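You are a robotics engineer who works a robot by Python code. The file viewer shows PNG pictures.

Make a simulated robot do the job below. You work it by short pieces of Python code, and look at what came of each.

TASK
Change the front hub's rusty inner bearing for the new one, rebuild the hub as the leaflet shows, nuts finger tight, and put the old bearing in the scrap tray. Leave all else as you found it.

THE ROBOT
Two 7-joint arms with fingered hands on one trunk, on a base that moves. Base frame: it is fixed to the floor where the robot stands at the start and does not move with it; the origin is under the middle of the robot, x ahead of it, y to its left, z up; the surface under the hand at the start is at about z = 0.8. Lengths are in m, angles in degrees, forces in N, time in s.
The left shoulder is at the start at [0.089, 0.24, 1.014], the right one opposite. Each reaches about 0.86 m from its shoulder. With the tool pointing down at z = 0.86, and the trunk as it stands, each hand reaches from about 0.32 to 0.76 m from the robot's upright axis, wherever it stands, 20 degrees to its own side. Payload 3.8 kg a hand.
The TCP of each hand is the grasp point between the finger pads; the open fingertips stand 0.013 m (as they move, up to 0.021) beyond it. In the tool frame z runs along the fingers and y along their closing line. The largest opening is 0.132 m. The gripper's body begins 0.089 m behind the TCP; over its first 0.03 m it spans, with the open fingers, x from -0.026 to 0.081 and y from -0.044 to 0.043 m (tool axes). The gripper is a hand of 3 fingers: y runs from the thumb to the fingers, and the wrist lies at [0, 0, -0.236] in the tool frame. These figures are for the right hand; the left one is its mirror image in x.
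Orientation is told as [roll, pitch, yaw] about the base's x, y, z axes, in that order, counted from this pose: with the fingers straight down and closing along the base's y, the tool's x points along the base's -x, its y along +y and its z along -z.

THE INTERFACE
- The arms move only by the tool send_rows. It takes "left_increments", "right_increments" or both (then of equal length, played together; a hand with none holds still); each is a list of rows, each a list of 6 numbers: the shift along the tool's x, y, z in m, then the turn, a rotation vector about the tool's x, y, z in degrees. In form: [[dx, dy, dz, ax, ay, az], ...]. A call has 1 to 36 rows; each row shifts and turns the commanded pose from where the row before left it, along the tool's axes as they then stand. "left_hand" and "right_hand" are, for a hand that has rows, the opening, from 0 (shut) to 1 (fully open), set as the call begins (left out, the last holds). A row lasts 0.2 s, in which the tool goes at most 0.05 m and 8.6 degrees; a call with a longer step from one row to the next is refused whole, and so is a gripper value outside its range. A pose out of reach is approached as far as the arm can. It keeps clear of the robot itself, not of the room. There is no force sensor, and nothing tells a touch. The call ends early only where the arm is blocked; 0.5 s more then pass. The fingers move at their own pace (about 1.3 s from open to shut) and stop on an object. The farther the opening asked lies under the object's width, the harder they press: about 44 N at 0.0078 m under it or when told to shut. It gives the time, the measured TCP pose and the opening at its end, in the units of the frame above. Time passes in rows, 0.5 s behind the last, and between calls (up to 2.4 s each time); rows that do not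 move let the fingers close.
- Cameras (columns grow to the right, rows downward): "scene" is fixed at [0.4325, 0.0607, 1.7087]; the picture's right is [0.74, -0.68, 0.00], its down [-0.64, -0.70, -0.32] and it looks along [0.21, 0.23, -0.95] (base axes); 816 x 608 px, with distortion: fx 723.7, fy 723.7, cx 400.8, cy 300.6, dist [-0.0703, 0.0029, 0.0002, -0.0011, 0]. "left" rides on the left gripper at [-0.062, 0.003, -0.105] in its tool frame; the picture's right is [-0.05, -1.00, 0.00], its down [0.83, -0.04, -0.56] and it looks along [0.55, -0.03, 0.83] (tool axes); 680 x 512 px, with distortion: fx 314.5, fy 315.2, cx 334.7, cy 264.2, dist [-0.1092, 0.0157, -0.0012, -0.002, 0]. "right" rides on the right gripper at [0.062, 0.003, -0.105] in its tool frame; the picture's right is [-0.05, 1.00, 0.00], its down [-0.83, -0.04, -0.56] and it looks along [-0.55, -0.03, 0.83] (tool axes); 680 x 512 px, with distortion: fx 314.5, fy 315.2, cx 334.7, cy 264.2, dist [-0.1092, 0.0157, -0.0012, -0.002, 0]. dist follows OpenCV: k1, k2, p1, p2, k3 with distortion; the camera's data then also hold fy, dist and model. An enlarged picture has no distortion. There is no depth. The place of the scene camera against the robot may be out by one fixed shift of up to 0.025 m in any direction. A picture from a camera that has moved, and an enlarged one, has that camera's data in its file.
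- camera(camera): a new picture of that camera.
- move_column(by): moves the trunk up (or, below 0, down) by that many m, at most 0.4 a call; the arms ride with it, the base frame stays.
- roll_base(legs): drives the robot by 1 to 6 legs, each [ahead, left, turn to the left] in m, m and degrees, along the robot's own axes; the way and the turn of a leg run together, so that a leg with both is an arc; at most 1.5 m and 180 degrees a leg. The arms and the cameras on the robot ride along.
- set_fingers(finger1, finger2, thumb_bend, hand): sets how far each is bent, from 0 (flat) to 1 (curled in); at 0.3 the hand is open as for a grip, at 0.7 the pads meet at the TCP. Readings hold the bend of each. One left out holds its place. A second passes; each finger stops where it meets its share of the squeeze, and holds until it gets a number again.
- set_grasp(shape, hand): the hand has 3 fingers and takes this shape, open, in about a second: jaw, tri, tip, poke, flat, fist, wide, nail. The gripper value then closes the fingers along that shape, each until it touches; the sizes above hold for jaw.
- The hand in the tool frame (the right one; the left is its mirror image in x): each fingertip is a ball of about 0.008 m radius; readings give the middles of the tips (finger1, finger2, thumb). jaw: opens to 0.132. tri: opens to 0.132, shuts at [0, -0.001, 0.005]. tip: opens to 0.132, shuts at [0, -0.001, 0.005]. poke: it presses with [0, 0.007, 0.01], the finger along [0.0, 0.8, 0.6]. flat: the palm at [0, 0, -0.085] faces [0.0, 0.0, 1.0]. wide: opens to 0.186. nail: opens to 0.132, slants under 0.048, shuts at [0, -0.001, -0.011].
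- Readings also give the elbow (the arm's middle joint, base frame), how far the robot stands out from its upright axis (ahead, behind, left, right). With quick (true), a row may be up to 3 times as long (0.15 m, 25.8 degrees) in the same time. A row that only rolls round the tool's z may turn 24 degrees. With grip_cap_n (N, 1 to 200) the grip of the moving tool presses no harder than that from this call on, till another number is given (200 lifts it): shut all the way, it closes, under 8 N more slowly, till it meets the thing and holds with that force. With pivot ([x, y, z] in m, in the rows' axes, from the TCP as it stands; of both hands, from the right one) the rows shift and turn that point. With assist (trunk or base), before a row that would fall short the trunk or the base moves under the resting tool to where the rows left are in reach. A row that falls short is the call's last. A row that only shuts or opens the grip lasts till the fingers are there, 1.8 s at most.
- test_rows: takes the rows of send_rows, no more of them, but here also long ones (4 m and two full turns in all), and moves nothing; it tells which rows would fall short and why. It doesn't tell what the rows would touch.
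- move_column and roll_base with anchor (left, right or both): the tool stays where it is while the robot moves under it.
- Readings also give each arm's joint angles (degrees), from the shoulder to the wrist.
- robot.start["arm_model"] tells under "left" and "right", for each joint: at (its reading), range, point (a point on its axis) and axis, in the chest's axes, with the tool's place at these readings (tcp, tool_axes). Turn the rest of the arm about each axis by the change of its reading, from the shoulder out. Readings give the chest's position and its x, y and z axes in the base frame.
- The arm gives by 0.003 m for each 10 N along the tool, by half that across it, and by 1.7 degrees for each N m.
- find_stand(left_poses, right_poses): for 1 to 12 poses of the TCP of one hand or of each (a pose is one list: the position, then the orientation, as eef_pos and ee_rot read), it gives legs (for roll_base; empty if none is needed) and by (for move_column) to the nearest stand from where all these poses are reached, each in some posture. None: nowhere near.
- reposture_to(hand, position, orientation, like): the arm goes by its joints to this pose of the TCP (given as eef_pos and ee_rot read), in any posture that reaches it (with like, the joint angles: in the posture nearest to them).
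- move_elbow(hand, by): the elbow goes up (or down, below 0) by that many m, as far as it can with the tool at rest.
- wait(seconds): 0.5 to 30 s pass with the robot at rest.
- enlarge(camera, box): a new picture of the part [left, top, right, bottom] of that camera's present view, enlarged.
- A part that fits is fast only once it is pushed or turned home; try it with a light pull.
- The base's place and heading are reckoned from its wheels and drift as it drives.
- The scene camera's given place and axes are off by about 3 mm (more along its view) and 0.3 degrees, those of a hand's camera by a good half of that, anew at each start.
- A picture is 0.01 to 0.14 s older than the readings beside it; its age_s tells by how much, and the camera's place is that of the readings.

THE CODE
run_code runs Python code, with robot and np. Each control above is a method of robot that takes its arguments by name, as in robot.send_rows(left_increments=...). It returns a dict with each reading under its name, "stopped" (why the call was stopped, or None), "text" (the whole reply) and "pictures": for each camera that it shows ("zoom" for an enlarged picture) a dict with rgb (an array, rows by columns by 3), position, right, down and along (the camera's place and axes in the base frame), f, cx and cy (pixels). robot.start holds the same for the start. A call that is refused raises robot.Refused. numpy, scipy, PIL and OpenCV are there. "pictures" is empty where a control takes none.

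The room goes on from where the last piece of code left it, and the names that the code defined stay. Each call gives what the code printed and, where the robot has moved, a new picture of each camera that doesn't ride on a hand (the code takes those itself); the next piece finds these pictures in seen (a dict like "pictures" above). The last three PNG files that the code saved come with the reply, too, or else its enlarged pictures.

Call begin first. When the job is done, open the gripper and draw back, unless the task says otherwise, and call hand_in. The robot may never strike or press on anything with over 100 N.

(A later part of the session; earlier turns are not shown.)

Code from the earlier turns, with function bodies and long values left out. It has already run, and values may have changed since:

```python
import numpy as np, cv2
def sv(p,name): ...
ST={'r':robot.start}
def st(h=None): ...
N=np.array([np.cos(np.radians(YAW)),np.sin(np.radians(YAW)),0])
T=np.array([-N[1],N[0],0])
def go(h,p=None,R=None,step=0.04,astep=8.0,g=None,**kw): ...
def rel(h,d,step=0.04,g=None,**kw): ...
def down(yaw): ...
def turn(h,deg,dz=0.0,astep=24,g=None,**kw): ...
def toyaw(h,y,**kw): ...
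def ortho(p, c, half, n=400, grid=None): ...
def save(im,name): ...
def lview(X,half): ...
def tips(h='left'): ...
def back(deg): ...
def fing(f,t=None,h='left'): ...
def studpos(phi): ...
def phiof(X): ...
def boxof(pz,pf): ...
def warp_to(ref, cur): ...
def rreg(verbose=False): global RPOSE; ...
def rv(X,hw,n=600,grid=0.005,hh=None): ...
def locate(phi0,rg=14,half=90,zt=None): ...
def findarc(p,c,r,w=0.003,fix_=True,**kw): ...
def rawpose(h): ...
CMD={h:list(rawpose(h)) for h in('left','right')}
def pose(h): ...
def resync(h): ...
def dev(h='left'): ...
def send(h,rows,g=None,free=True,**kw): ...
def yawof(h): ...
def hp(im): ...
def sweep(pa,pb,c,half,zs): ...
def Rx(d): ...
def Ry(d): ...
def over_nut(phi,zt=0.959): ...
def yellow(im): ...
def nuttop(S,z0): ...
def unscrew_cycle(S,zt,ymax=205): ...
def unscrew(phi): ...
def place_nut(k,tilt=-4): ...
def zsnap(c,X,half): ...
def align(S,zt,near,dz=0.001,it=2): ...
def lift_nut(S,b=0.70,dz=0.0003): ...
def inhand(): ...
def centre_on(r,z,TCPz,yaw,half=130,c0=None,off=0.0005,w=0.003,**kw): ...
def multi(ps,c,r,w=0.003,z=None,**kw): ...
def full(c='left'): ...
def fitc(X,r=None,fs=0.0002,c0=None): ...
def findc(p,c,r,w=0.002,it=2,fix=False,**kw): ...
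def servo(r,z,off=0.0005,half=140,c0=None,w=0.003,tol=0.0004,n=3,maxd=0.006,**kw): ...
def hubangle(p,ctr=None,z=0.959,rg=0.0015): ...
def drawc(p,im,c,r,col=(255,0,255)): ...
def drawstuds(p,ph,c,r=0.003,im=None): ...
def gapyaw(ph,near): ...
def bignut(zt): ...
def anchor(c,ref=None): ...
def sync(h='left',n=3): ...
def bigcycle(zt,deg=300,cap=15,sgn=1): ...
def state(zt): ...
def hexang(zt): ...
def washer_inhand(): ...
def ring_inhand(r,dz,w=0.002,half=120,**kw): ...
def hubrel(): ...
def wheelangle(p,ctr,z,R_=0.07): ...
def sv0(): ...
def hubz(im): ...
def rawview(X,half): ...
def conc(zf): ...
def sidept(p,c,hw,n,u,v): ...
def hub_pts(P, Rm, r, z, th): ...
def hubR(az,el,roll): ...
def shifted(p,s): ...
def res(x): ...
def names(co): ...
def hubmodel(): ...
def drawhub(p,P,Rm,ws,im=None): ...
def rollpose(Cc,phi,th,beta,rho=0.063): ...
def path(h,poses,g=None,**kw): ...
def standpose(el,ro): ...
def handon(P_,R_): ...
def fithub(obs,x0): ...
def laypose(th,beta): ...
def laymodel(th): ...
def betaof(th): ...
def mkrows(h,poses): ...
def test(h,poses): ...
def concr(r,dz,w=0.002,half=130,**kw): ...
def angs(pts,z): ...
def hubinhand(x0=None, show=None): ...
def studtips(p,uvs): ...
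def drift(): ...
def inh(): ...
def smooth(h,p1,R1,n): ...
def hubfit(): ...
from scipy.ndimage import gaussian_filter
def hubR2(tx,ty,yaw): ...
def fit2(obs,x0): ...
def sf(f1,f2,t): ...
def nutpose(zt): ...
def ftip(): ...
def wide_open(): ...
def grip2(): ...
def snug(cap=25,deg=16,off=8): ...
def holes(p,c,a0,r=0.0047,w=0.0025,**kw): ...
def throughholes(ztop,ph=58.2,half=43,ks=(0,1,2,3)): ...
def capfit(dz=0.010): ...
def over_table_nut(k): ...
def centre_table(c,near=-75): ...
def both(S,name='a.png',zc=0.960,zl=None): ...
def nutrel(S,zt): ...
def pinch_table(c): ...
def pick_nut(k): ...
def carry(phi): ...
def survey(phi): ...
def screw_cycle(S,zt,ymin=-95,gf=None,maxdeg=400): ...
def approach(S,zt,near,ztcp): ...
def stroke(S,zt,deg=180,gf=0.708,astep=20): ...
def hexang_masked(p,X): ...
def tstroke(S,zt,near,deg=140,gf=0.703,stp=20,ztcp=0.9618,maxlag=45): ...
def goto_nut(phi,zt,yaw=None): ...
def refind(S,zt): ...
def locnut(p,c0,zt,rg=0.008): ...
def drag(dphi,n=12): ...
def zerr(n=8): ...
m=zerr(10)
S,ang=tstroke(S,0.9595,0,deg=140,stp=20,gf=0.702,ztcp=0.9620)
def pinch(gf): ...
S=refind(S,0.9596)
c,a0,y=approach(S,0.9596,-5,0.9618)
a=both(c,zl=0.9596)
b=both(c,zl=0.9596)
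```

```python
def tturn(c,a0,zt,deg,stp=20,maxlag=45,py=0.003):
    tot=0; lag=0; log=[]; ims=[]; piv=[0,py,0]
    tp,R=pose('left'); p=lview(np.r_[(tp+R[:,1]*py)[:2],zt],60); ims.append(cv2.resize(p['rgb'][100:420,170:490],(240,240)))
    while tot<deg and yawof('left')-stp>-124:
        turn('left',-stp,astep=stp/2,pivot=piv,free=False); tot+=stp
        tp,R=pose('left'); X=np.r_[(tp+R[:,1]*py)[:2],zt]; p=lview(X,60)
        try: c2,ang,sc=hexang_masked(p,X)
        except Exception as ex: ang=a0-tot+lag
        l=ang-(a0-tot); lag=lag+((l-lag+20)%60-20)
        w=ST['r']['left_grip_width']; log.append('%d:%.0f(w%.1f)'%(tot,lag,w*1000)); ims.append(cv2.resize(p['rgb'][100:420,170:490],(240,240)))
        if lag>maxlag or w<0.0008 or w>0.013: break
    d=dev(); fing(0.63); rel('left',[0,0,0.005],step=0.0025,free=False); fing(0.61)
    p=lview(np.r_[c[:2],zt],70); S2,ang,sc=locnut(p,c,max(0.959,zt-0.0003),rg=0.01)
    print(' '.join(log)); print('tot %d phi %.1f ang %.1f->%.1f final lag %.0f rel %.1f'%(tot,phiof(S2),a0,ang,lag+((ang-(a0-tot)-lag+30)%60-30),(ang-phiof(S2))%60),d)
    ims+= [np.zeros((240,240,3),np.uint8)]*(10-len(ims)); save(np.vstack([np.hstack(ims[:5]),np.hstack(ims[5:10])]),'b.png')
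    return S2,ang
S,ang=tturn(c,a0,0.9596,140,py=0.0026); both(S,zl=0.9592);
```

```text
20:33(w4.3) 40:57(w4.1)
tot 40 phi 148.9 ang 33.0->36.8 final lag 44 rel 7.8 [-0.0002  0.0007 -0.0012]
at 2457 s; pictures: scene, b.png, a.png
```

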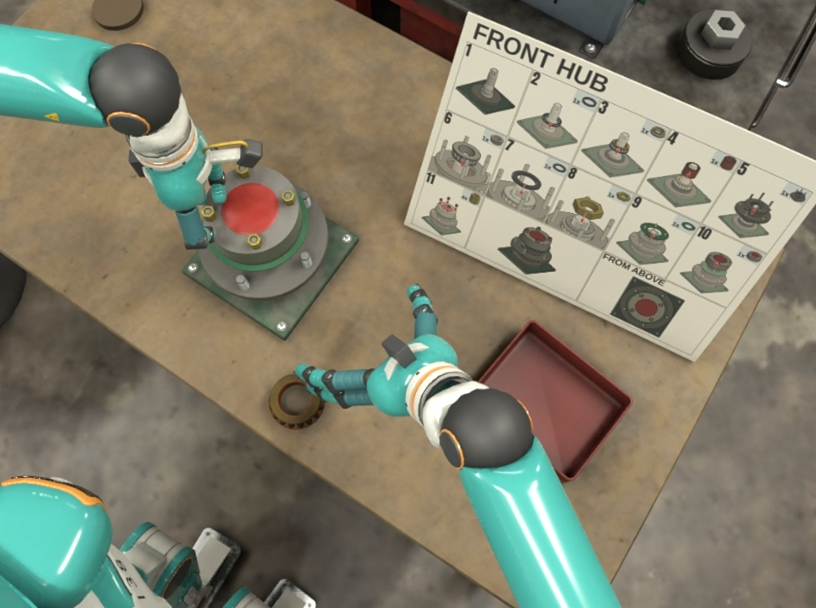

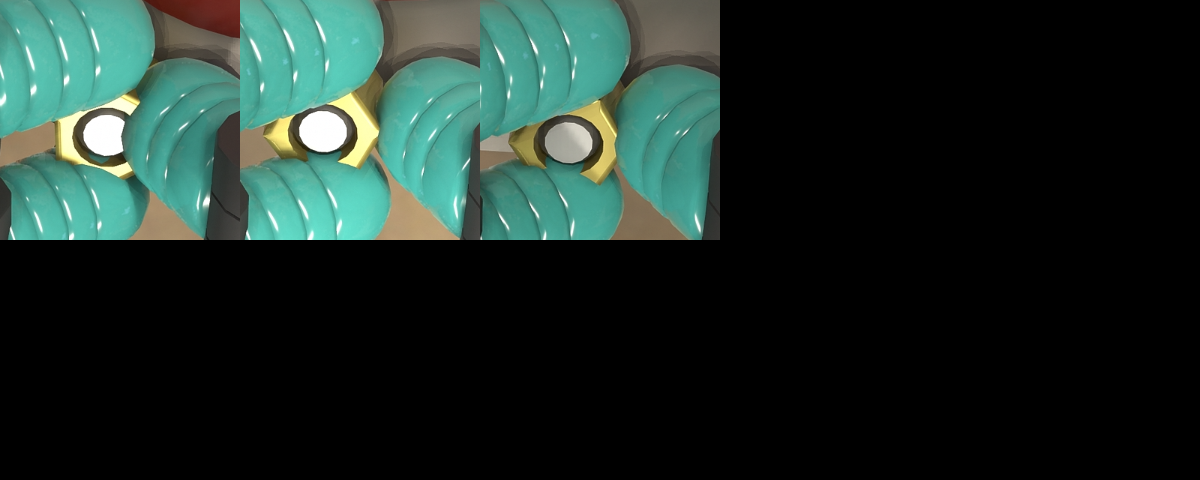

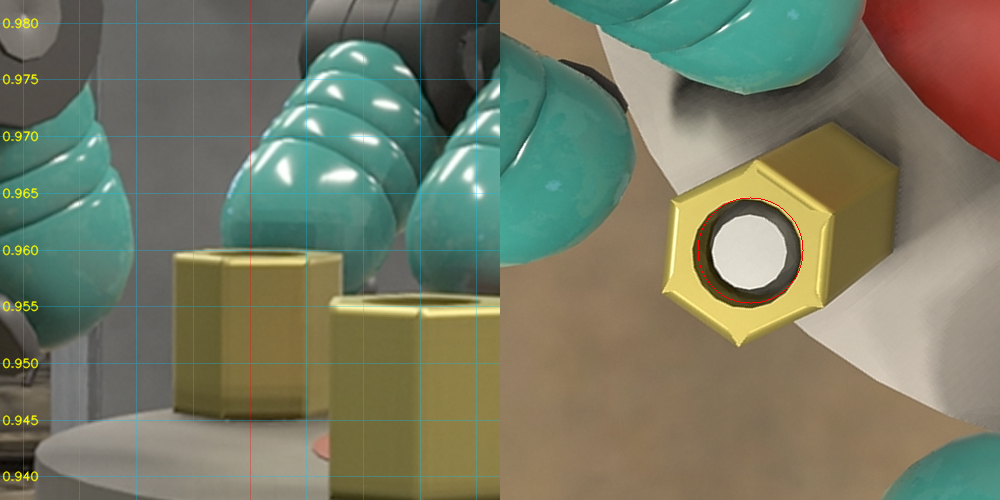

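```python
def depth(c,zt=0.9592):
    p=lview(np.r_[c[:2],zt],50); c,ang,sc=locnut(p,c,zt,rg=0.006)
    n=481; half=0.006; im=ortho(p,np.r_[c[:2],zt],half,n); L=gaussian_filter((im[...,0].astype(float)+im[...,1])/2,1.5); pp=2*half/(n-1)
    from scipy.ndimage import map_coordinates
    def ringfit(r0,r1,sign,c0=(0,0)):
        cx,cy=c0
        for it in range(3):
            A=np.radians(np.arange(0,360,6)); rr=np.arange(r0,r1,pp/2); pts=[]
            for a in A:
                v=map_coordinates(L,[n//2+(cy+rr*np.sin(a))/pp,n//2+(cx+rr*np.cos(a))/pp],order=1); g=np.gradient(v)*sign; k=g.argmax(); pts.append((cx+rr[k]*np.cos(a),cy+rr[k]*np.sin(a)))
            P=np.array(pts); w=np.ones(len(P),bool)
            for j in range(3):
                s=np.linalg.lstsq(np.c_[2*P[w],np.ones(w.sum())],(P[w]**2).sum(1),rcond=None)[0]; r=np.sqrt(s[2]+s[0]**2+s[1]**2); e=np.abs(np.linalg.norm(P-s[:2],axis=1)-r); w=e<max(2.5*np.median(e),0.00004)
            cx,cy=s[:2]
        return np.array([cx,cy]),r
    ch,rh=ringfit(0.0038,0.0049,1); cs,rs=ringfit(0.0022,0.0037,-1)
    d=(cs-ch); dw=-d[0]*T-d[1]*N; v=np.array(p['position'])-np.r_[c[:2],zt]; h=np.r_[v[:2],0]; tn=np.linalg.norm(h)/v[2]
    dz=(dw@h)/np.linalg.norm(h)/tn
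    return dz,c,ang,(rh,rs,tn),cv2.resize(im,(240,240))
p0,R=pose('left'); go('left',np.r_[p0[:2],0.99],R,step=0.01); toyaw('left',-75)
def gauge(phis,ims=None):
    out={}
    for ph in phis:
        S_=studpos(ph); R=down(yawof('left')); go('left',np.r_[S_[:2],0.985]-R[:,0]*0.022-R[:,1]*0.002,R,step=0.03)
        dz,c,ang,info,im=depth(S_); print('phi %.1f stud below top %.2f mm  rel %.1f'%(phiof(c)%360,dz*1000,(ang-phiof(c))%60),np.round(info,4)); out[int(round(ph))]=(dz,c,ang)
        if ims is not None: ims.append(im)
    return out
ims=[]; G=gauge([149,239,329,59],ims); save(np.hstack(ims),'a.png')
```

```text
phi 147.2 stud below top 0.38 mm  rel 12.5 [0.0044 0.003  0.679 ]
phi 238.3 stud below top 0.87 mm  rel 0.6 [0.0044 0.003  0.673 ]
phi 332.7 stud below top -0.32 mm  rel 29.2 [0.0044 0.003  0.6773]
phi 59.7 stud below top 0.74 mm  rel 19.3 [0.0043 0.003  0.671 ]
at 2462 s; pictures: scene, a.png
```

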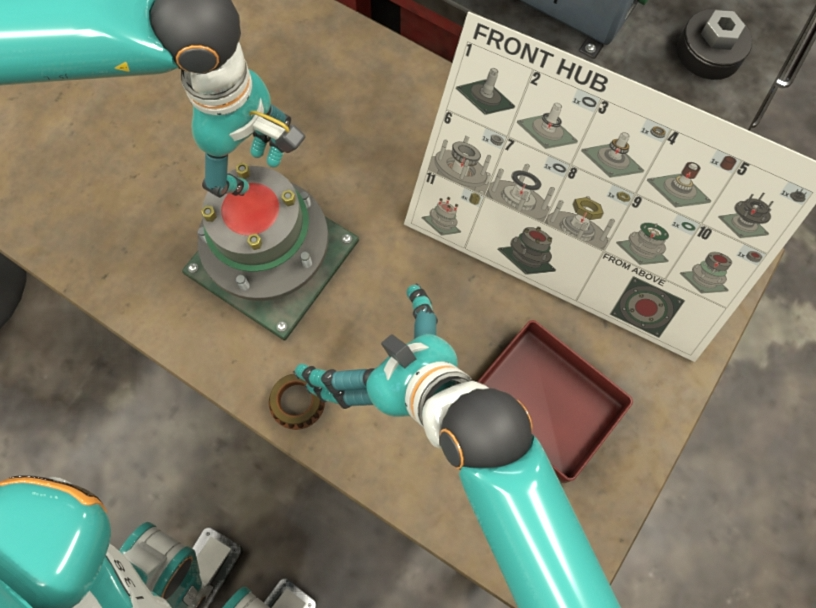

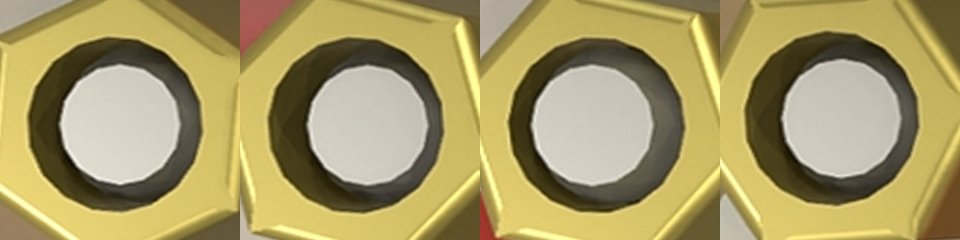

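```python
S=goto_nut(148,0.9595,-5)
c,a0,y=approach(S,0.9595,-5,0.9620); print(y)
p=lview(c,60); im0=cv2.resize(p['rgb'][100:420,170:490],(240,240))
fing(0.708); tips()
S,ang=tturn(c,a0,0.9595,90,stp=10,maxlag=200,py=0.0032); both(S,zl=0.9592); print(depth(S)[0])
```

```text
found 148.47354618798005 0.0454260109358041 1.589463 rel 5.276453812019952
3.0
w 0.0052 [0.7, 0.71, 0.7] [[-0.0123, 0.008, 0.005], [0.0125, 0.007, 0.0048], [-0.0002, -0.009, 0.0038]]
10:3(w5.0) 20:1(w5.0) 30:-7(w5.7) 40:25(w6.2) 50:16(w6.4) 60:-3(w6.4) 70:-2(w6.4) 80:22(w6.4) 90:25(w6.3)
tot 90 phi 147.9 ang 36.0->19.9 final lag 14 rel 52.0 [ 0.0005  0.0008 -0.0012]
0.00010019195586751798
at 2484 s; pictures: scene, b.png, a.png
```

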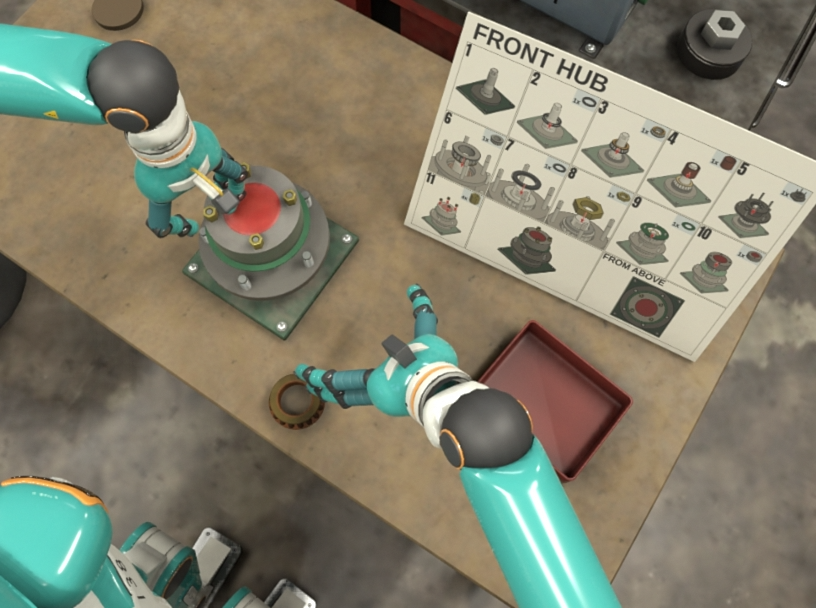

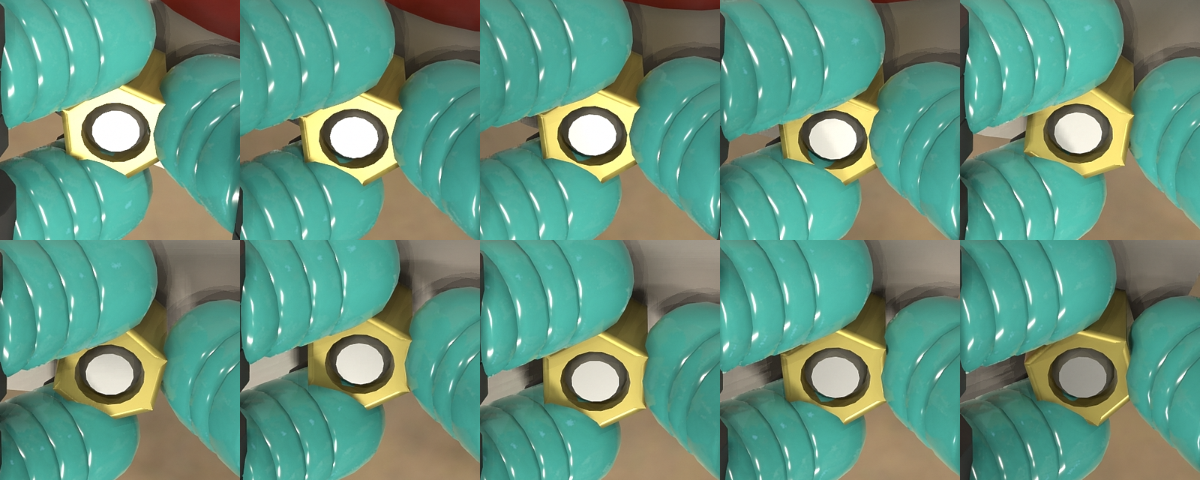

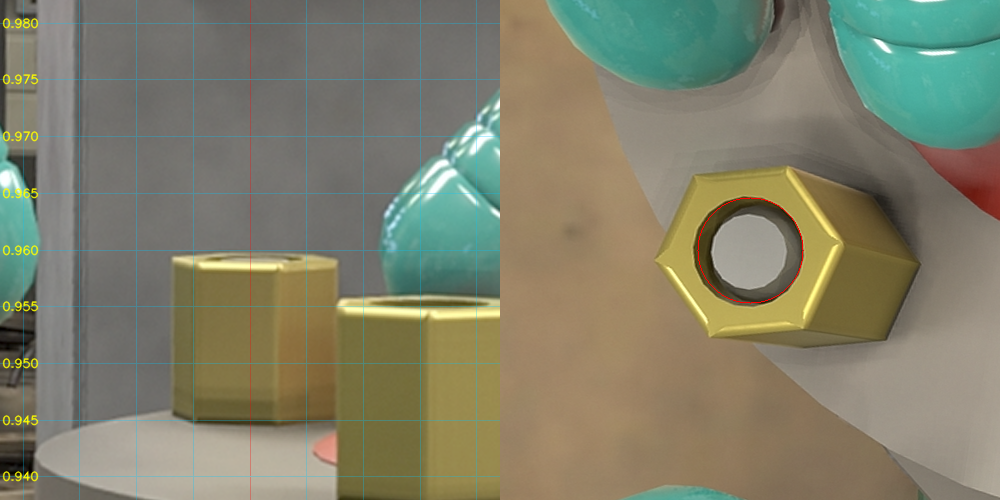

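```python
def dstroke(S,zt,near,deg,gf=0.708,ztcp=0.9620,py=0.0032,astep=10):
    c,a0,y=approach(S,zt,near,ztcp); fing(gf); w0=ST['r']['left_grip_width']; b=ST['r']['left_bend']
    if w0<0.0015 or abs(b[0]-b[1])>0.045:
        tips(); both(c,zl=zt); deg=0; print('poor pinch')
    deg=min(deg,y+122); ws=[]; tot=0
    while tot<deg:
        s=min(40,deg-tot); turn('left',-s,astep=astep,pivot=[0,py,0],free=False); tot+=s; w=ST['r']['left_grip_width']; ws.append(round(w*1000,1))
        if w<0.0008: break
    d=dev(); fing(0.63); rel('left',[0,0,0.007],step=0.0035,free=False); fing(0.61)
    p=lview(np.r_[c[:2],zt],70); S2,ang,sc=locnut(p,c,zt,rg=0.01)
    dz,S2,ang,info,im=depth(S2)
    print('y %.0f turned %.0f w %.1f'%(y,tot,w0*1000),ws,'phi %.1f rel %.1f gauge %.2f'%(phiof(S2)%360,(ang-phiof(S2))%60,dz*1000),d)
    return S2,dz,(ang-phiof(S2))%60
for i in range(2):
    S,dz,rl=dstroke(S,0.9592,-5,110)
both(S,zl=0.959);
```

```text
y -9 turned 110 w 6.5 [10.8, 1.7, 2.3] phi 145.8 rel 58.4 gauge -0.23 [ 0.0003  0.0026 -0.0013]
y -6 turned 110 w 6.1 [10.8, 2.2, 2.3] phi 137.9 rel 51.9 gauge -0.27 [-0.005   0.0068  0.0046]
at 2505 s; pictures: scene, a.png
```

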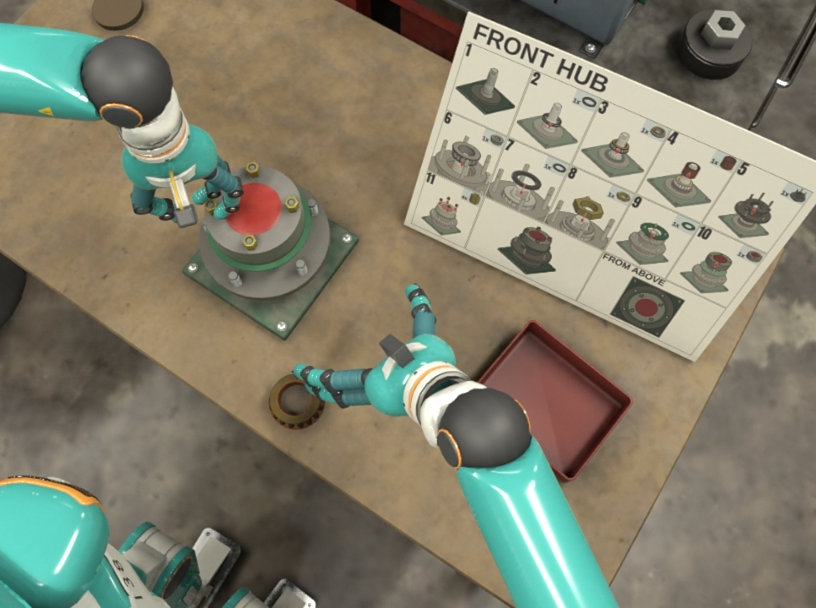

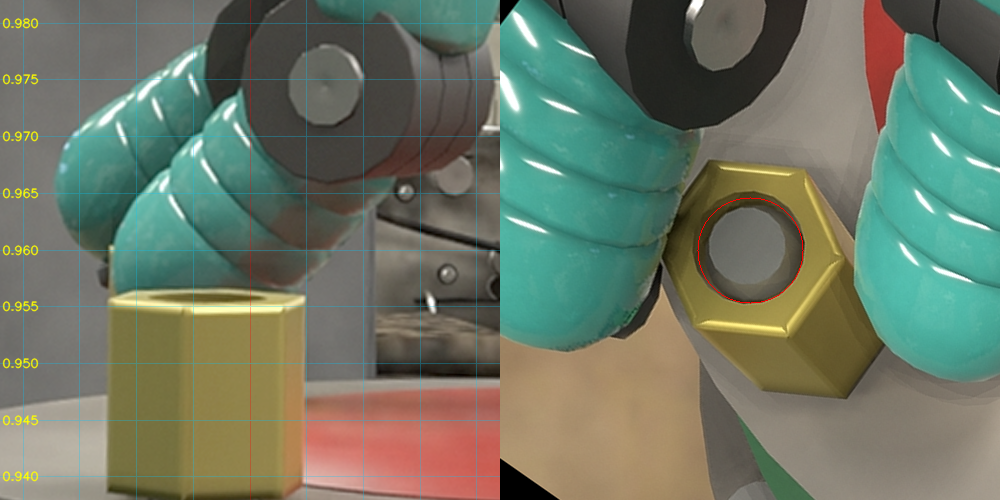

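```python
tips(); print(dev(),dev('right')); st(); print(ST['r']['text'][:1500])
p=full('left'); sv(p,'b.png')
```

```text
w 0.0328 [0.61, 0.73, 0.61] [[-0.0117, 0.0224, 0.0059], [0.0122, 0.0036, 0.0007], [0.0008, -0.0241, 0.0036]]
[-0.0052  0.0072 -0.0028] [-0.0013  0.0004  0.0009]
left [0.5107 0.4898 0.9662] [-0.7, 0.4, -115.3] w 0.0328 q [100.0, 53.8, -86.6, 93.3, -79.8, 80.7, -161.2] t 2505.0
right [0.5489 0.2541 0.9508] [-0.3, -45.0, 87.9] w 0.1323 q [57.8, 63.2, -49.5, 112.0, 91.7, -50.1, -111.1] t 2505.0
time_s: 2505.0
left_eef_pos: [0.5107, 0.4898, 0.9662]
left_ee_rot: [-0.7, 0.4, -115.3]
left_grip_width: 0.0328
left_shape: fingers
left_bend: [0.61, 0.73, 0.61]
left_fingertips: [[-0.0117, 0.0224, 0.0059], [0.0122, 0.0036, 0.0007], [0.0008, -0.0241, 0.0036]]
left_joint angles: [100.0, 53.8, -86.6, 93.3, -79.8, 80.7, -161.2]
left_elbow: [0.2837, 0.668, 1.2523]
right_eef_pos: [0.5489, 0.2541, 0.9508]
right_ee_rot: [-0.3, -45.0, 87.9]
right_grip_width: 0.1323
right_shape: jaw
right_bend: [0.3, 0.3, 0.3]
right_fingertips: [[0.0111, 0.0743, 0.0054], [-0.0119, 0.0744, 0.0044], [0.0, -0.0752, 0.0043]]
right_joint angles: [57.8, 63.2, -49.5, 112.0, 91.7, -50.1, -111.1]
right_elbow: [0.4224, -0.1893, 1.1077]
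trunk travel left (down, up): [-0.475, 0.006]
robot x, y, heading: [0.0742, 0.2196, 14.8]
stands out: [0.552, 0.28, 0.458, 0.55]
chest position: [0.064, 0.2162, 1.1792]
chest axes: [[0.9561, 0.2518, -0.15], [-0.2549, 0.967, -0.0016], [0.1446, 0.0397, 0.9887]]
at 2505 s; pictures: b.png
```

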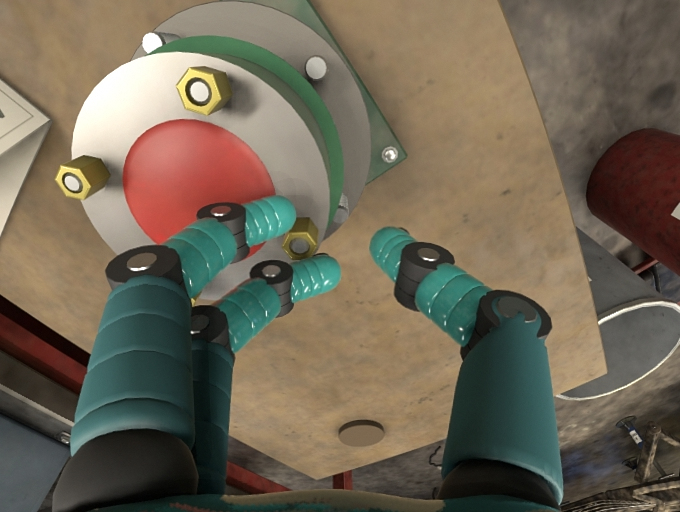

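```python
sf(0.61,0.76,0.61); tips(); print(dev())
rel('left',[0,0,0.014],step=0.002,free=False); print(dev()); fing(0.61); tips(); print(dev(),dev('right'))
p=full('left'); sv(p,'b.png'); st()
```

```text
w 0.0328 [0.61, 0.76, 0.61] [[-0.0117, 0.0224, 0.0059], [0.0112, -0.0022, -0.0023], [0.0008, -0.0241, 0.0036]]
[ 0.0006 -0.0007 -0.0007]
[ 0.0006  0.0001 -0.0003]
w 0.0328 [0.61, 0.61, 0.61] [[-0.0117, 0.0224, 0.0059], [0.0112, 0.0223, 0.0051], [0.0008, -0.0241, 0.0036]]
[ 0.0006  0.0001 -0.0004] [-0.0009 -0.0011  0.0005]
left [0.5165 0.4827 0.9826] [0.1, 0.4, -115.6] w 0.0328 q [101.2, 53.9, -85.6, 93.1, -78.9, 81.4, -161.3] t 2508.8
right [0.5493 0.2526 0.9504] [-0.2, -45.2, 87.9] w 0.1323 q [57.8, 63.2, -49.5, 112.0, 91.7, -50.1, -111.1] t 2508.8
at 2509 s; pictures: scene, b.png
```

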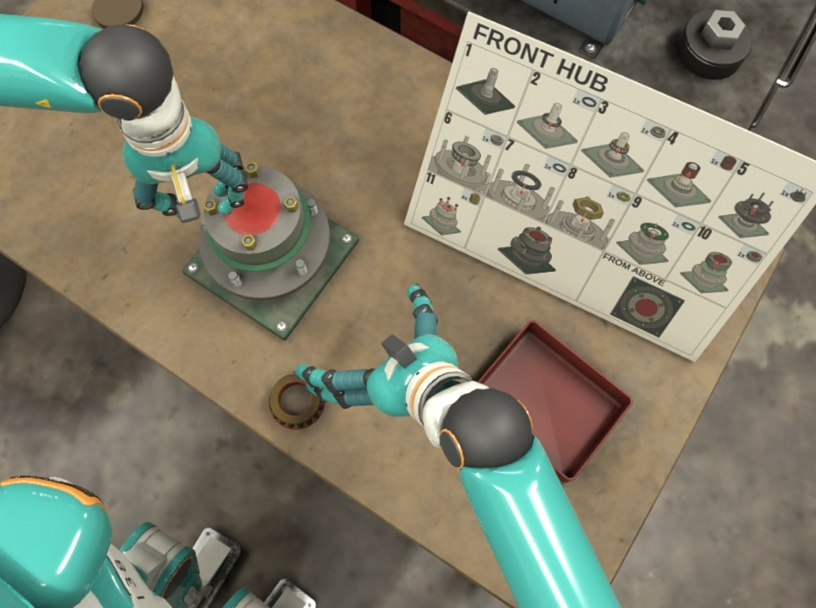

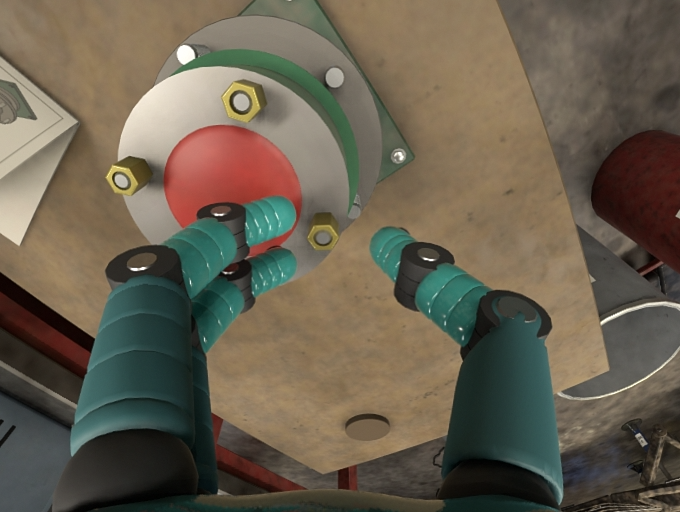

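```python
def letgo():
    b=ST['r']['left_bend']
    if abs(b[0]-b[1])>0.04 or max(b[:2])>0.722:
        sf(b[0]-0.01,b[1]-0.01,0.64); rel('left',[0,0,0.016],step=0.004,free=False); fing(0.61); rel('left',[0,0,-0.008],step=0.004,free=False)
    else:
        fing(0.64); rel('left',[0,0,0.008],step=0.004,free=False); fing(0.61)
    b=ST['r']['left_bend']; assert max(b)<0.64,b
def dstroke(S,zt,near,deg,gf=0.708,ztcp=0.9620,py=0.0032,astep=10,stp=20):
    c,a0,y=approach(S,zt,near,ztcp); fing(gf); w0=ST['r']['left_grip_width']; b=ST['r']['left_bend']
    if w0<0.0015 or abs(b[0]-b[1])>0.045:
        tips(); both(c,zl=zt); deg=0; print('poor pinch')
    deg=min(deg,y+122); ws=[]; tot=0
    while tot<deg:
        s=min(stp,deg-tot); turn('left',-s,astep=astep,pivot=[0,py,0],free=False); tot+=s; w=ST['r']['left_grip_width']; b=ST['r']['left_bend']; ws.append(round(w*1000,1))
        if w<0.002 or abs(b[0]-b[1])>0.06 or np.linalg.norm(dev())>0.004: break
    d=dev(); letgo()
    p=lview(np.r_[c[:2],zt],80); S2,ang,sc=locnut(p,c,zt,rg=0.012)
    dz,S2,ang,info,im=depth(S2)
    print('y %.0f turned %.0f w %.1f'%(y,tot,w0*1000),ws,'phi %.1f rel %.1f gauge %.2f'%(phiof(S2)%360,(ang-phiof(S2))%60,dz*1000),d)
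    return S2,dz,(ang-phiof(S2))%60
toyaw('left',-75); G=gauge([138]); S=G[138][1]
S=goto_nut(phiof(S),0.959,-15)
for i in range(2):
    S,dz,rl=dstroke(S,0.959,-15,30,stp=10,astep=5)
both(S,zl=0.959);
```

```text
phi 137.1 stud below top -0.27 mm  rel 52.3 [0.0044 0.003  0.6602]
found 138.18136518431152 0.04477822212848715 1.5631591 rel 51.94363481568848
y -20 turned 30 w 6.2 [6.5, 6.9, 9.1] phi 135.7 rel 35.1 gauge -0.29 [ 0.0015  0.     -0.0001]
y -41 turned 30 w 7.1 [7.0, 6.2, 7.7] phi 135.6 rel 7.1 gauge -0.36 [ 0.0001  0.0004 -0.0009]
at 2532 s; pictures: scene, a.png
```

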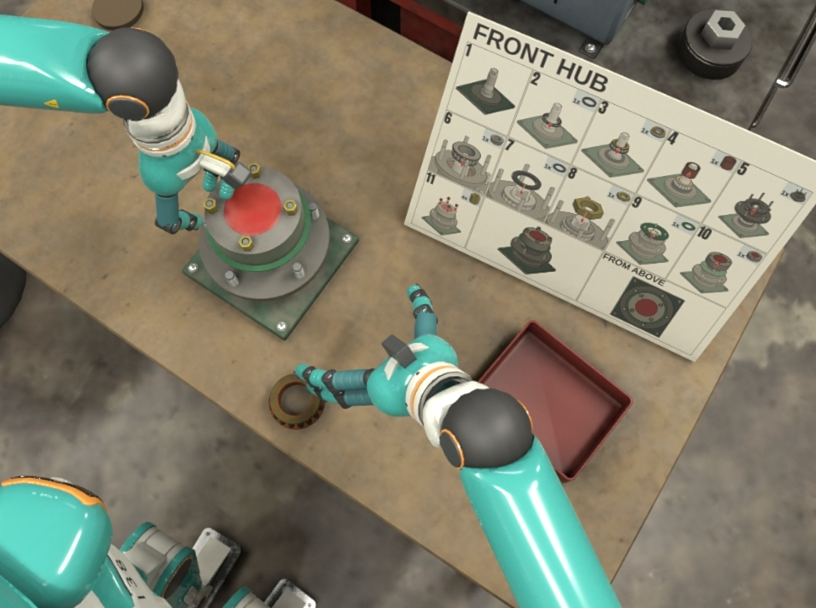

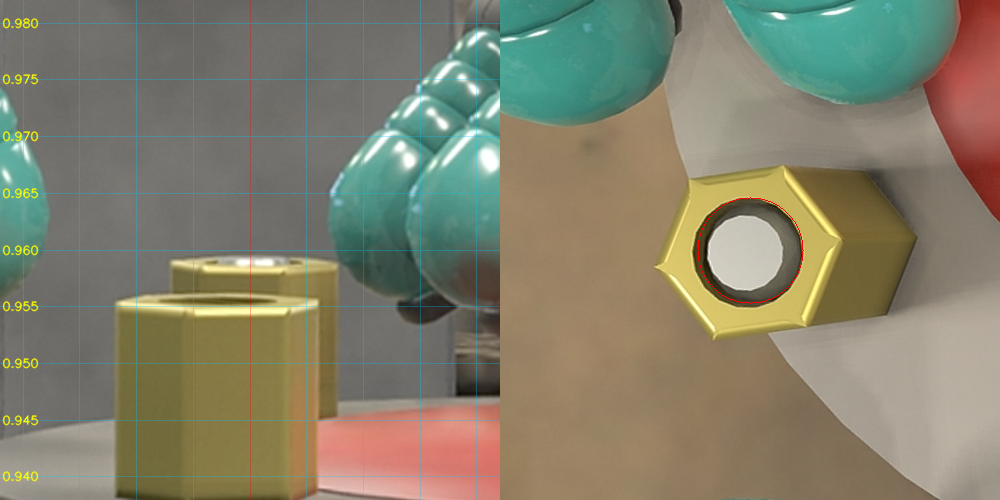

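```python
for i in range(3):
    S,dz,rl=dstroke(S,0.9588,-25,30,stp=10,astep=5)
both(S,zl=0.959);
```

```text
y -7 turned 30 w 4.8 [6.7, 6.2, 7.4] phi 133.8 rel 11.4 gauge -0.35 [-0.0022  0.0002 -0.002 ]
y -2 turned 30 w 6.8 [7.7, 9.1, 7.8] phi 131.9 rel 16.4 gauge -0.34 [-0.0005 -0.001  -0.0005]
y -2 turned 30 w 7.4 [7.2, 7.2, 6.4] phi 128.2 rel 30.4 gauge -0.32 [ 0.0002  0.0017 -0.0016]
at 2563 s; pictures: scene, a.png
```

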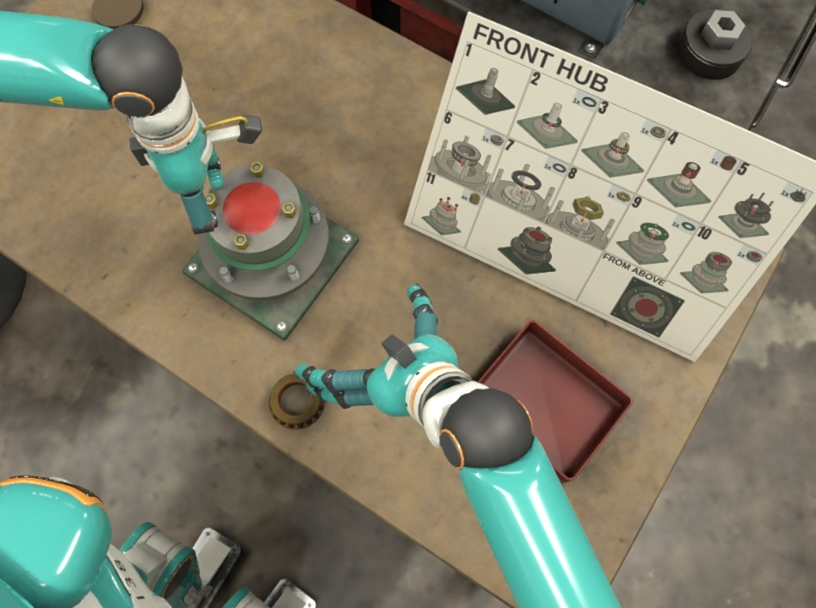

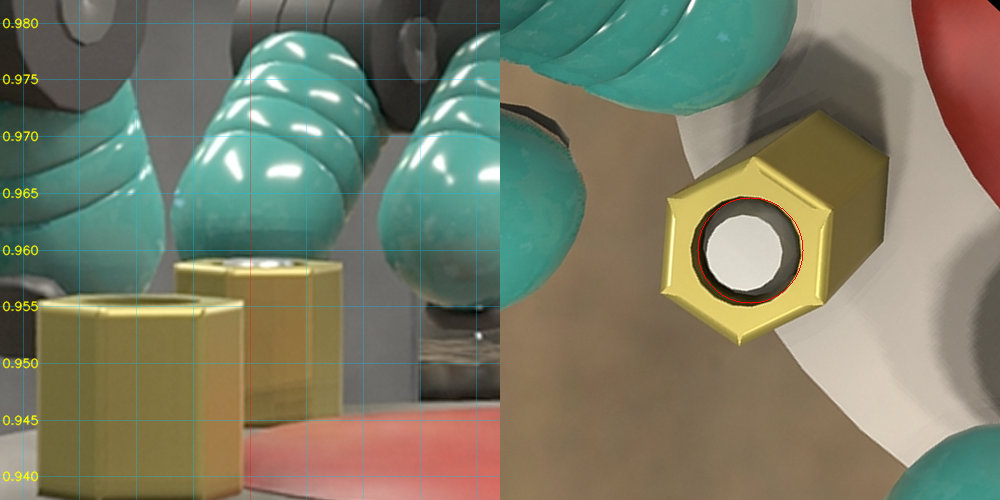

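```python
S=goto_nut(38.5,0.9598,40)
c,a0,y=approach(S,0.9598,40,0.9622); fing(0.705); tips(); print(y)
assert ST['r']['left_grip_width']>0.003
drag(24,14); tips(); print(dev()); letgo()
S=refind(studpos(58),0.9598); print(depth(S)[0])
```

```text
found 40.07463336602762 0.046583403376904746 1.7000247 rel 19.55036663397238
w 0.0068 [0.7, 0.7, 0.7] [[-0.0124, 0.009, 0.0051], [0.0122, 0.0084, 0.0055], [-0.0002, -0.0104, 0.0028]]
30.0
w 0.0059 [0.7, 0.7, 0.7] [[-0.0123, 0.0076, 0.0059], [0.0122, 0.0084, 0.0055], [-0.0004, -0.0087, 0.0053]]
[ 0.0011  0.0004 -0.0004]
refind 59.16276741916794 0.04658583844955805 1.8897171 rel 23.899732580832058
0.0007641013827175035
at 2581 s; pictures: scene, 5415_zoom.png, 5425_zoom.png, 5428_zoom.png
```

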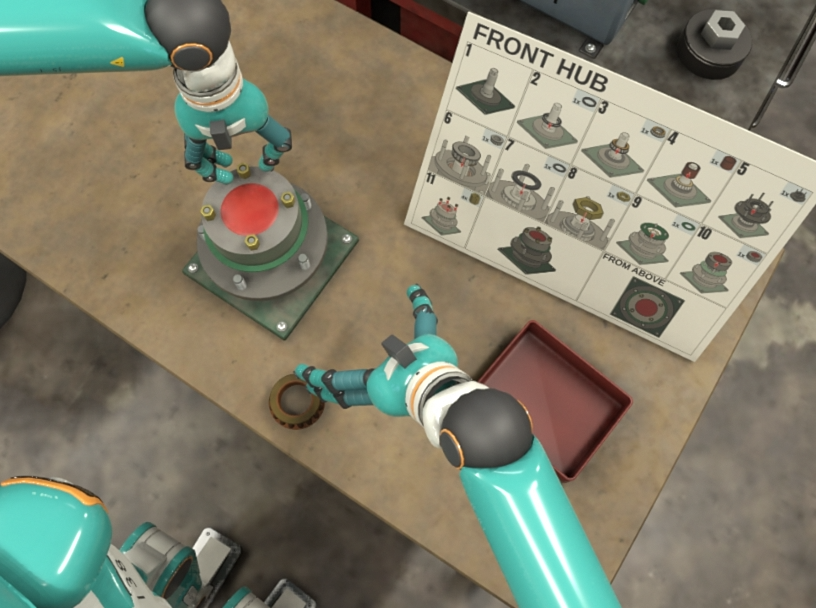

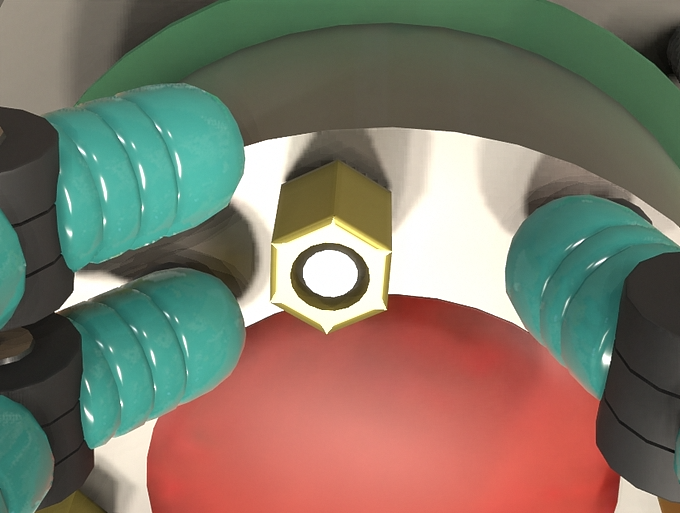

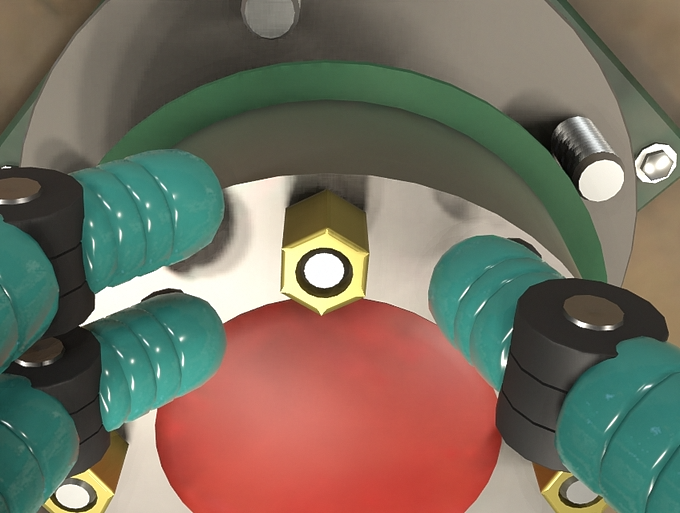

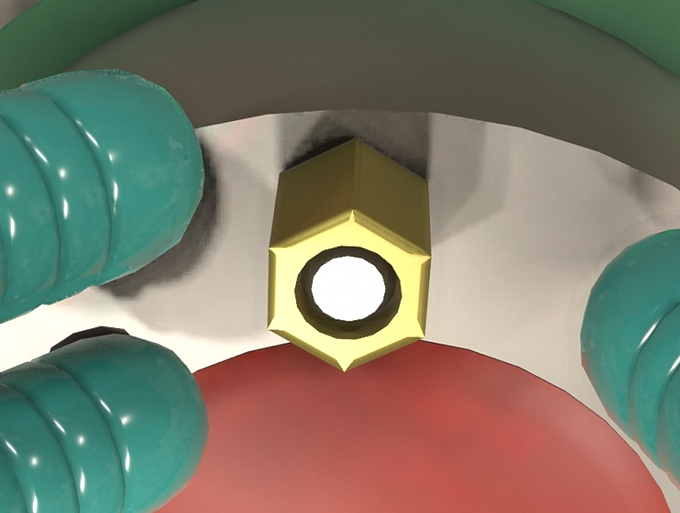

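```python
for i in range(2):
    S,dz,rl=dstroke(S,0.9598-0.0004*i,phiof(S)%360+90,135,gf=0.705,ztcp=0.9622,stp=27,astep=9)
both(S,zl=0.959);
```

```text
y 175 turned 135 w 2.9 [7.3, 4.8, 4.8, 6.8, 6.1] phi 59.6 rel 15.1 gauge 0.12 [ 0.0011 -0.0009 -0.0023]
y 164 turned 135 w 6.0 [6.1, 5.8, 7.4, 7.5, 6.9] phi 60.1 rel 18.3 gauge -0.27 [-0.0001 -0.0003 -0.0009]
at 2616 s; pictures: scene, a.png
```

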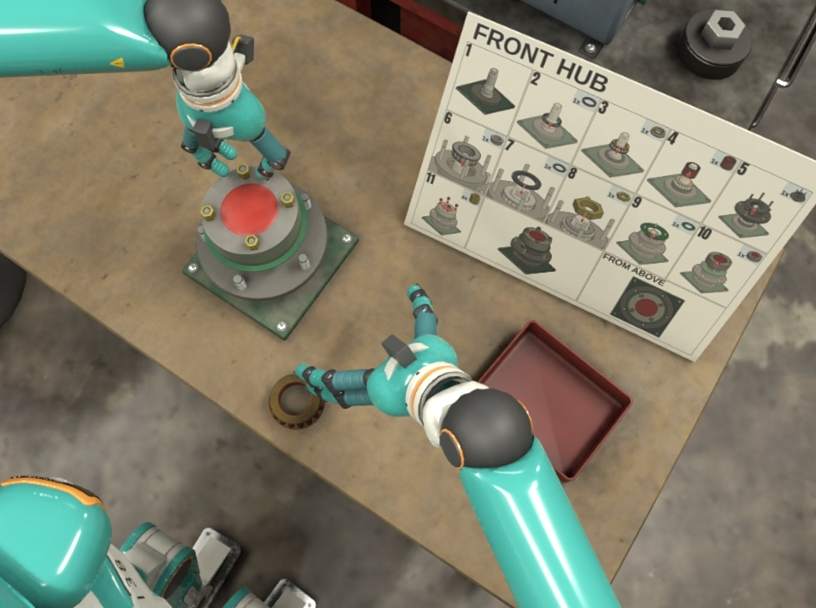

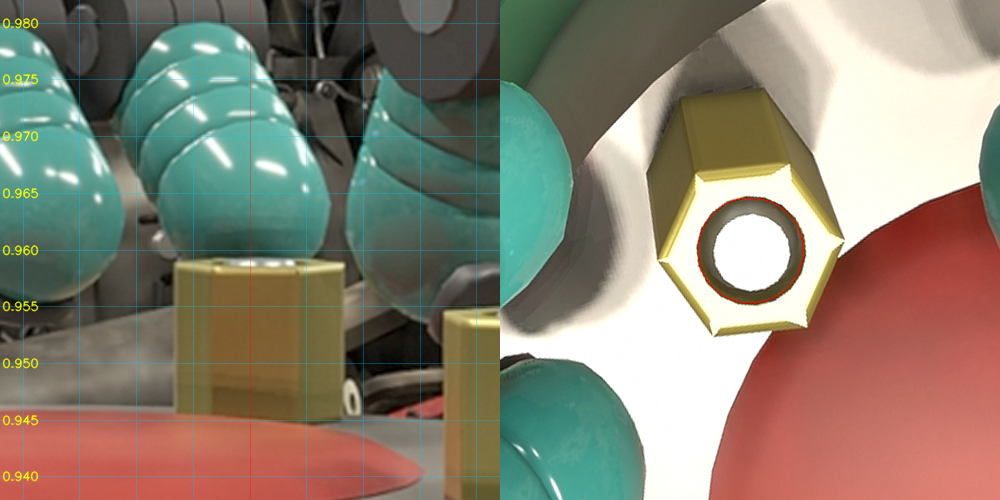

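```python
def mstroke(S,zt,near,n=8,stp=8,gf=0.705,ztcp=0.9620,py=0.0035):
    c,a0,y=approach(S,zt,near,ztcp); ims=[]; ws=[]
    def snap(txt):
        tp,R=pose('left'); X=np.r_[(tp+R[:,1]*py)[:2],zt]; p=lview(X,60); im=ortho(p,X,0.011,240).copy()
        for k in range(6):
            a=np.radians(a0+30+60*k); d=np.array([np.cos(a),np.sin(a),0]); u=np.array([-d@T,-d@N])
            cv2.line(im,tuple(np.int32(120+u*60)),tuple(np.int32(120+u*115)),(255,0,0),1)
        cv2.putText(im,txt,(3,15),0,0.55,(0,0,255),2); ims.append(im)
    snap('open'); fing(gf); snap('pinch'); tot=0
    for k in range(n):
        turn('left',-stp,astep=stp/2,pivot=[0,py,0],free=False); tot+=stp; w=ST['r']['left_grip_width']; b=ST['r']['left_bend']; ws.append(round(w*1000,1)); snap(str(tot))
        if w<0.002 or abs(b[0]-b[1])>0.06 or np.linalg.norm(dev())>0.004: break
    letgo()
    p=lview(np.r_[c[:2],zt],80); S2,ang,sc=locnut(p,c,zt,rg=0.012); dz,S2,ang,info,im=depth(S2); snap('after')
    print('y %.0f turned %.0f'%(y,tot),ws,'rel0 %.1f phi %.1f rel %.1f gauge %.2f'%((a0-phiof(c))%60,phiof(S2)%360,(ang-phiof(S2))%60,dz*1000))
    ims+= [np.zeros((240,240,3),np.uint8)]*(12-len(ims)); save(np.vstack([np.hstack(ims[:4]),np.hstack(ims[4:8]),np.hstack(ims[8:12])]),'b.png')
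    return S2,dz,(ang-phiof(S2))%60
S,dz,rl=mstroke(S,0.9588,150,n=7)
```

```text
y 171 turned 56 [4.3, 6.6, 6.6, 6.4, 7.2, 6.3, 6.7] rel0 21.0 phi 58.7 rel 29.8 gauge -0.25
at 2633 s; pictures: scene, b.png
```

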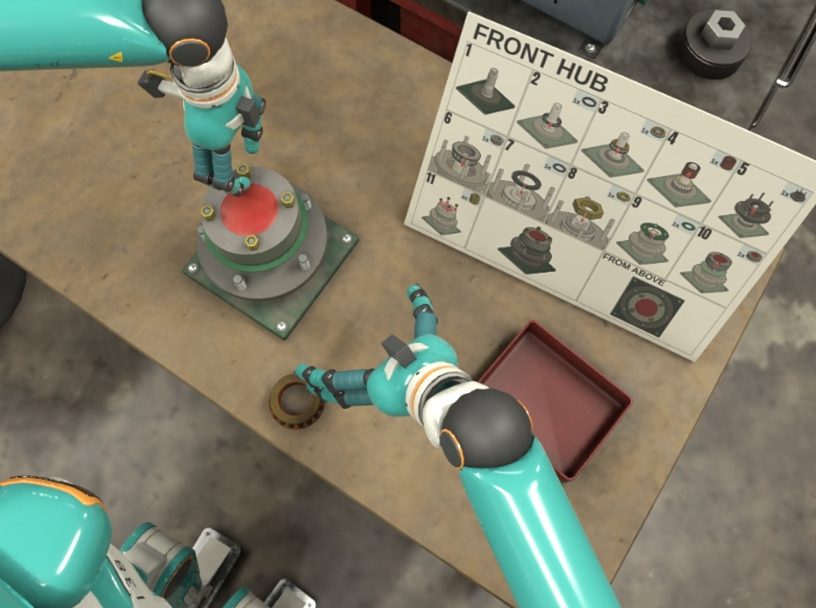

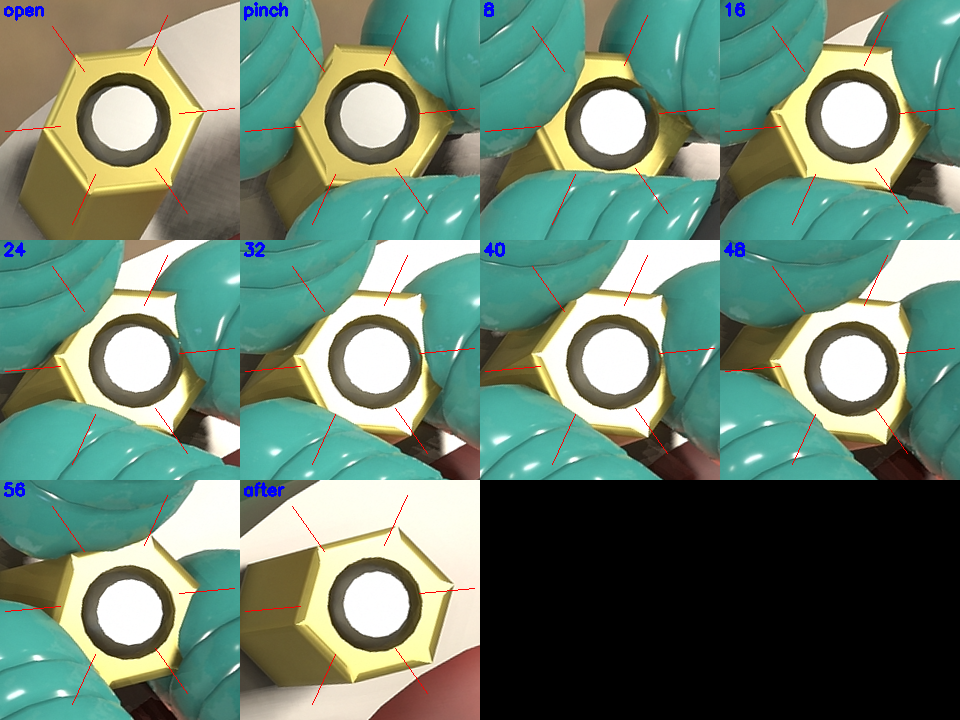

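```python
S,dz,rl=mstroke(S,0.9588,150,n=5,stp=7)
```

```text
y 179 turned 35 [2.0, 5.9, 6.3, 6.3, 6.3] rel0 28.4 phi 58.9 rel 9.0 gauge -0.31
at 2650 s; pictures: scene, b.png
```

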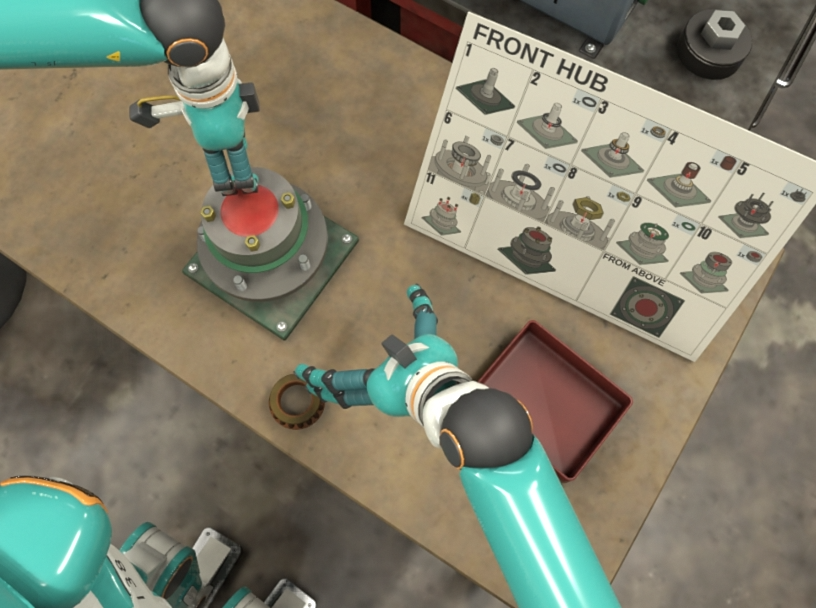

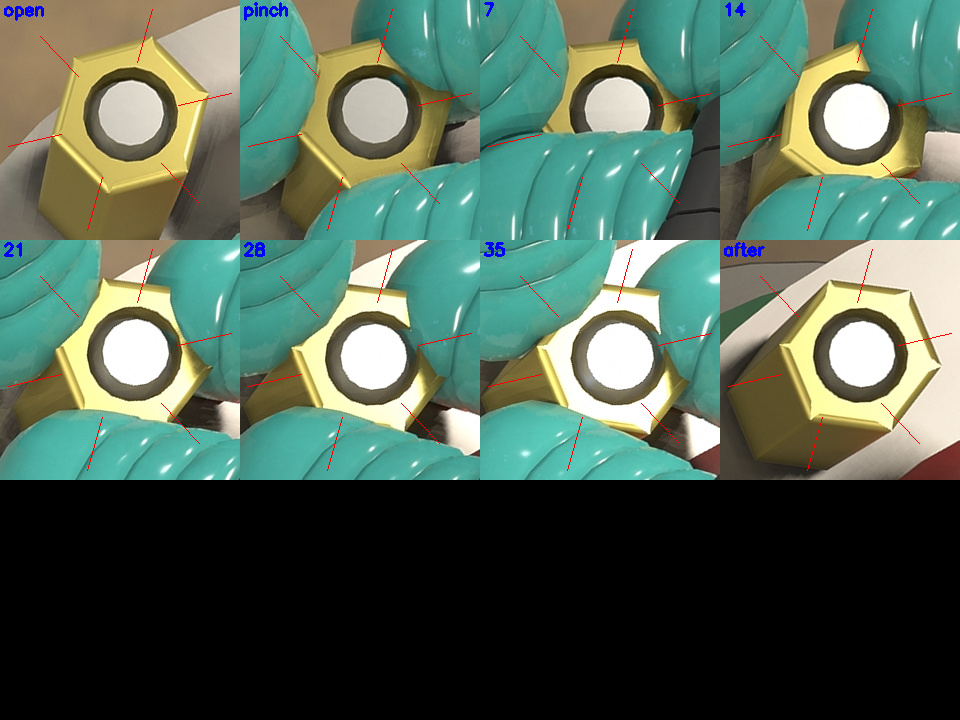

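```python
S=goto_nut(239,0.960,75)
for i in range(2):
    S,dz,rl=dstroke(S,0.960-0.0005*i,75,135,gf=0.705,ztcp=0.9622,stp=27,astep=9)
    if dz<0.0002: break
both(S,zl=0.959);
```

```text
found -123.0033106382365 0.04672767786058232 1.8621778 rel 59.815810638236485
y 88 turned 135 w 3.7 [3.7, 6.2, 6.3, 6.7, 2.8] phi 235.7 rel 45.8 gauge 0.40 [-0.0018 -0.0013 -0.0012]
y 72 turned 135 w 2.9 [6.7, 6.8, 5.6, 4.7, 4.7] phi 236.4 rel 39.2 gauge -0.06 [-0.0007 -0.0001 -0.001 ]
at 2680 s; pictures: scene, a.png
```

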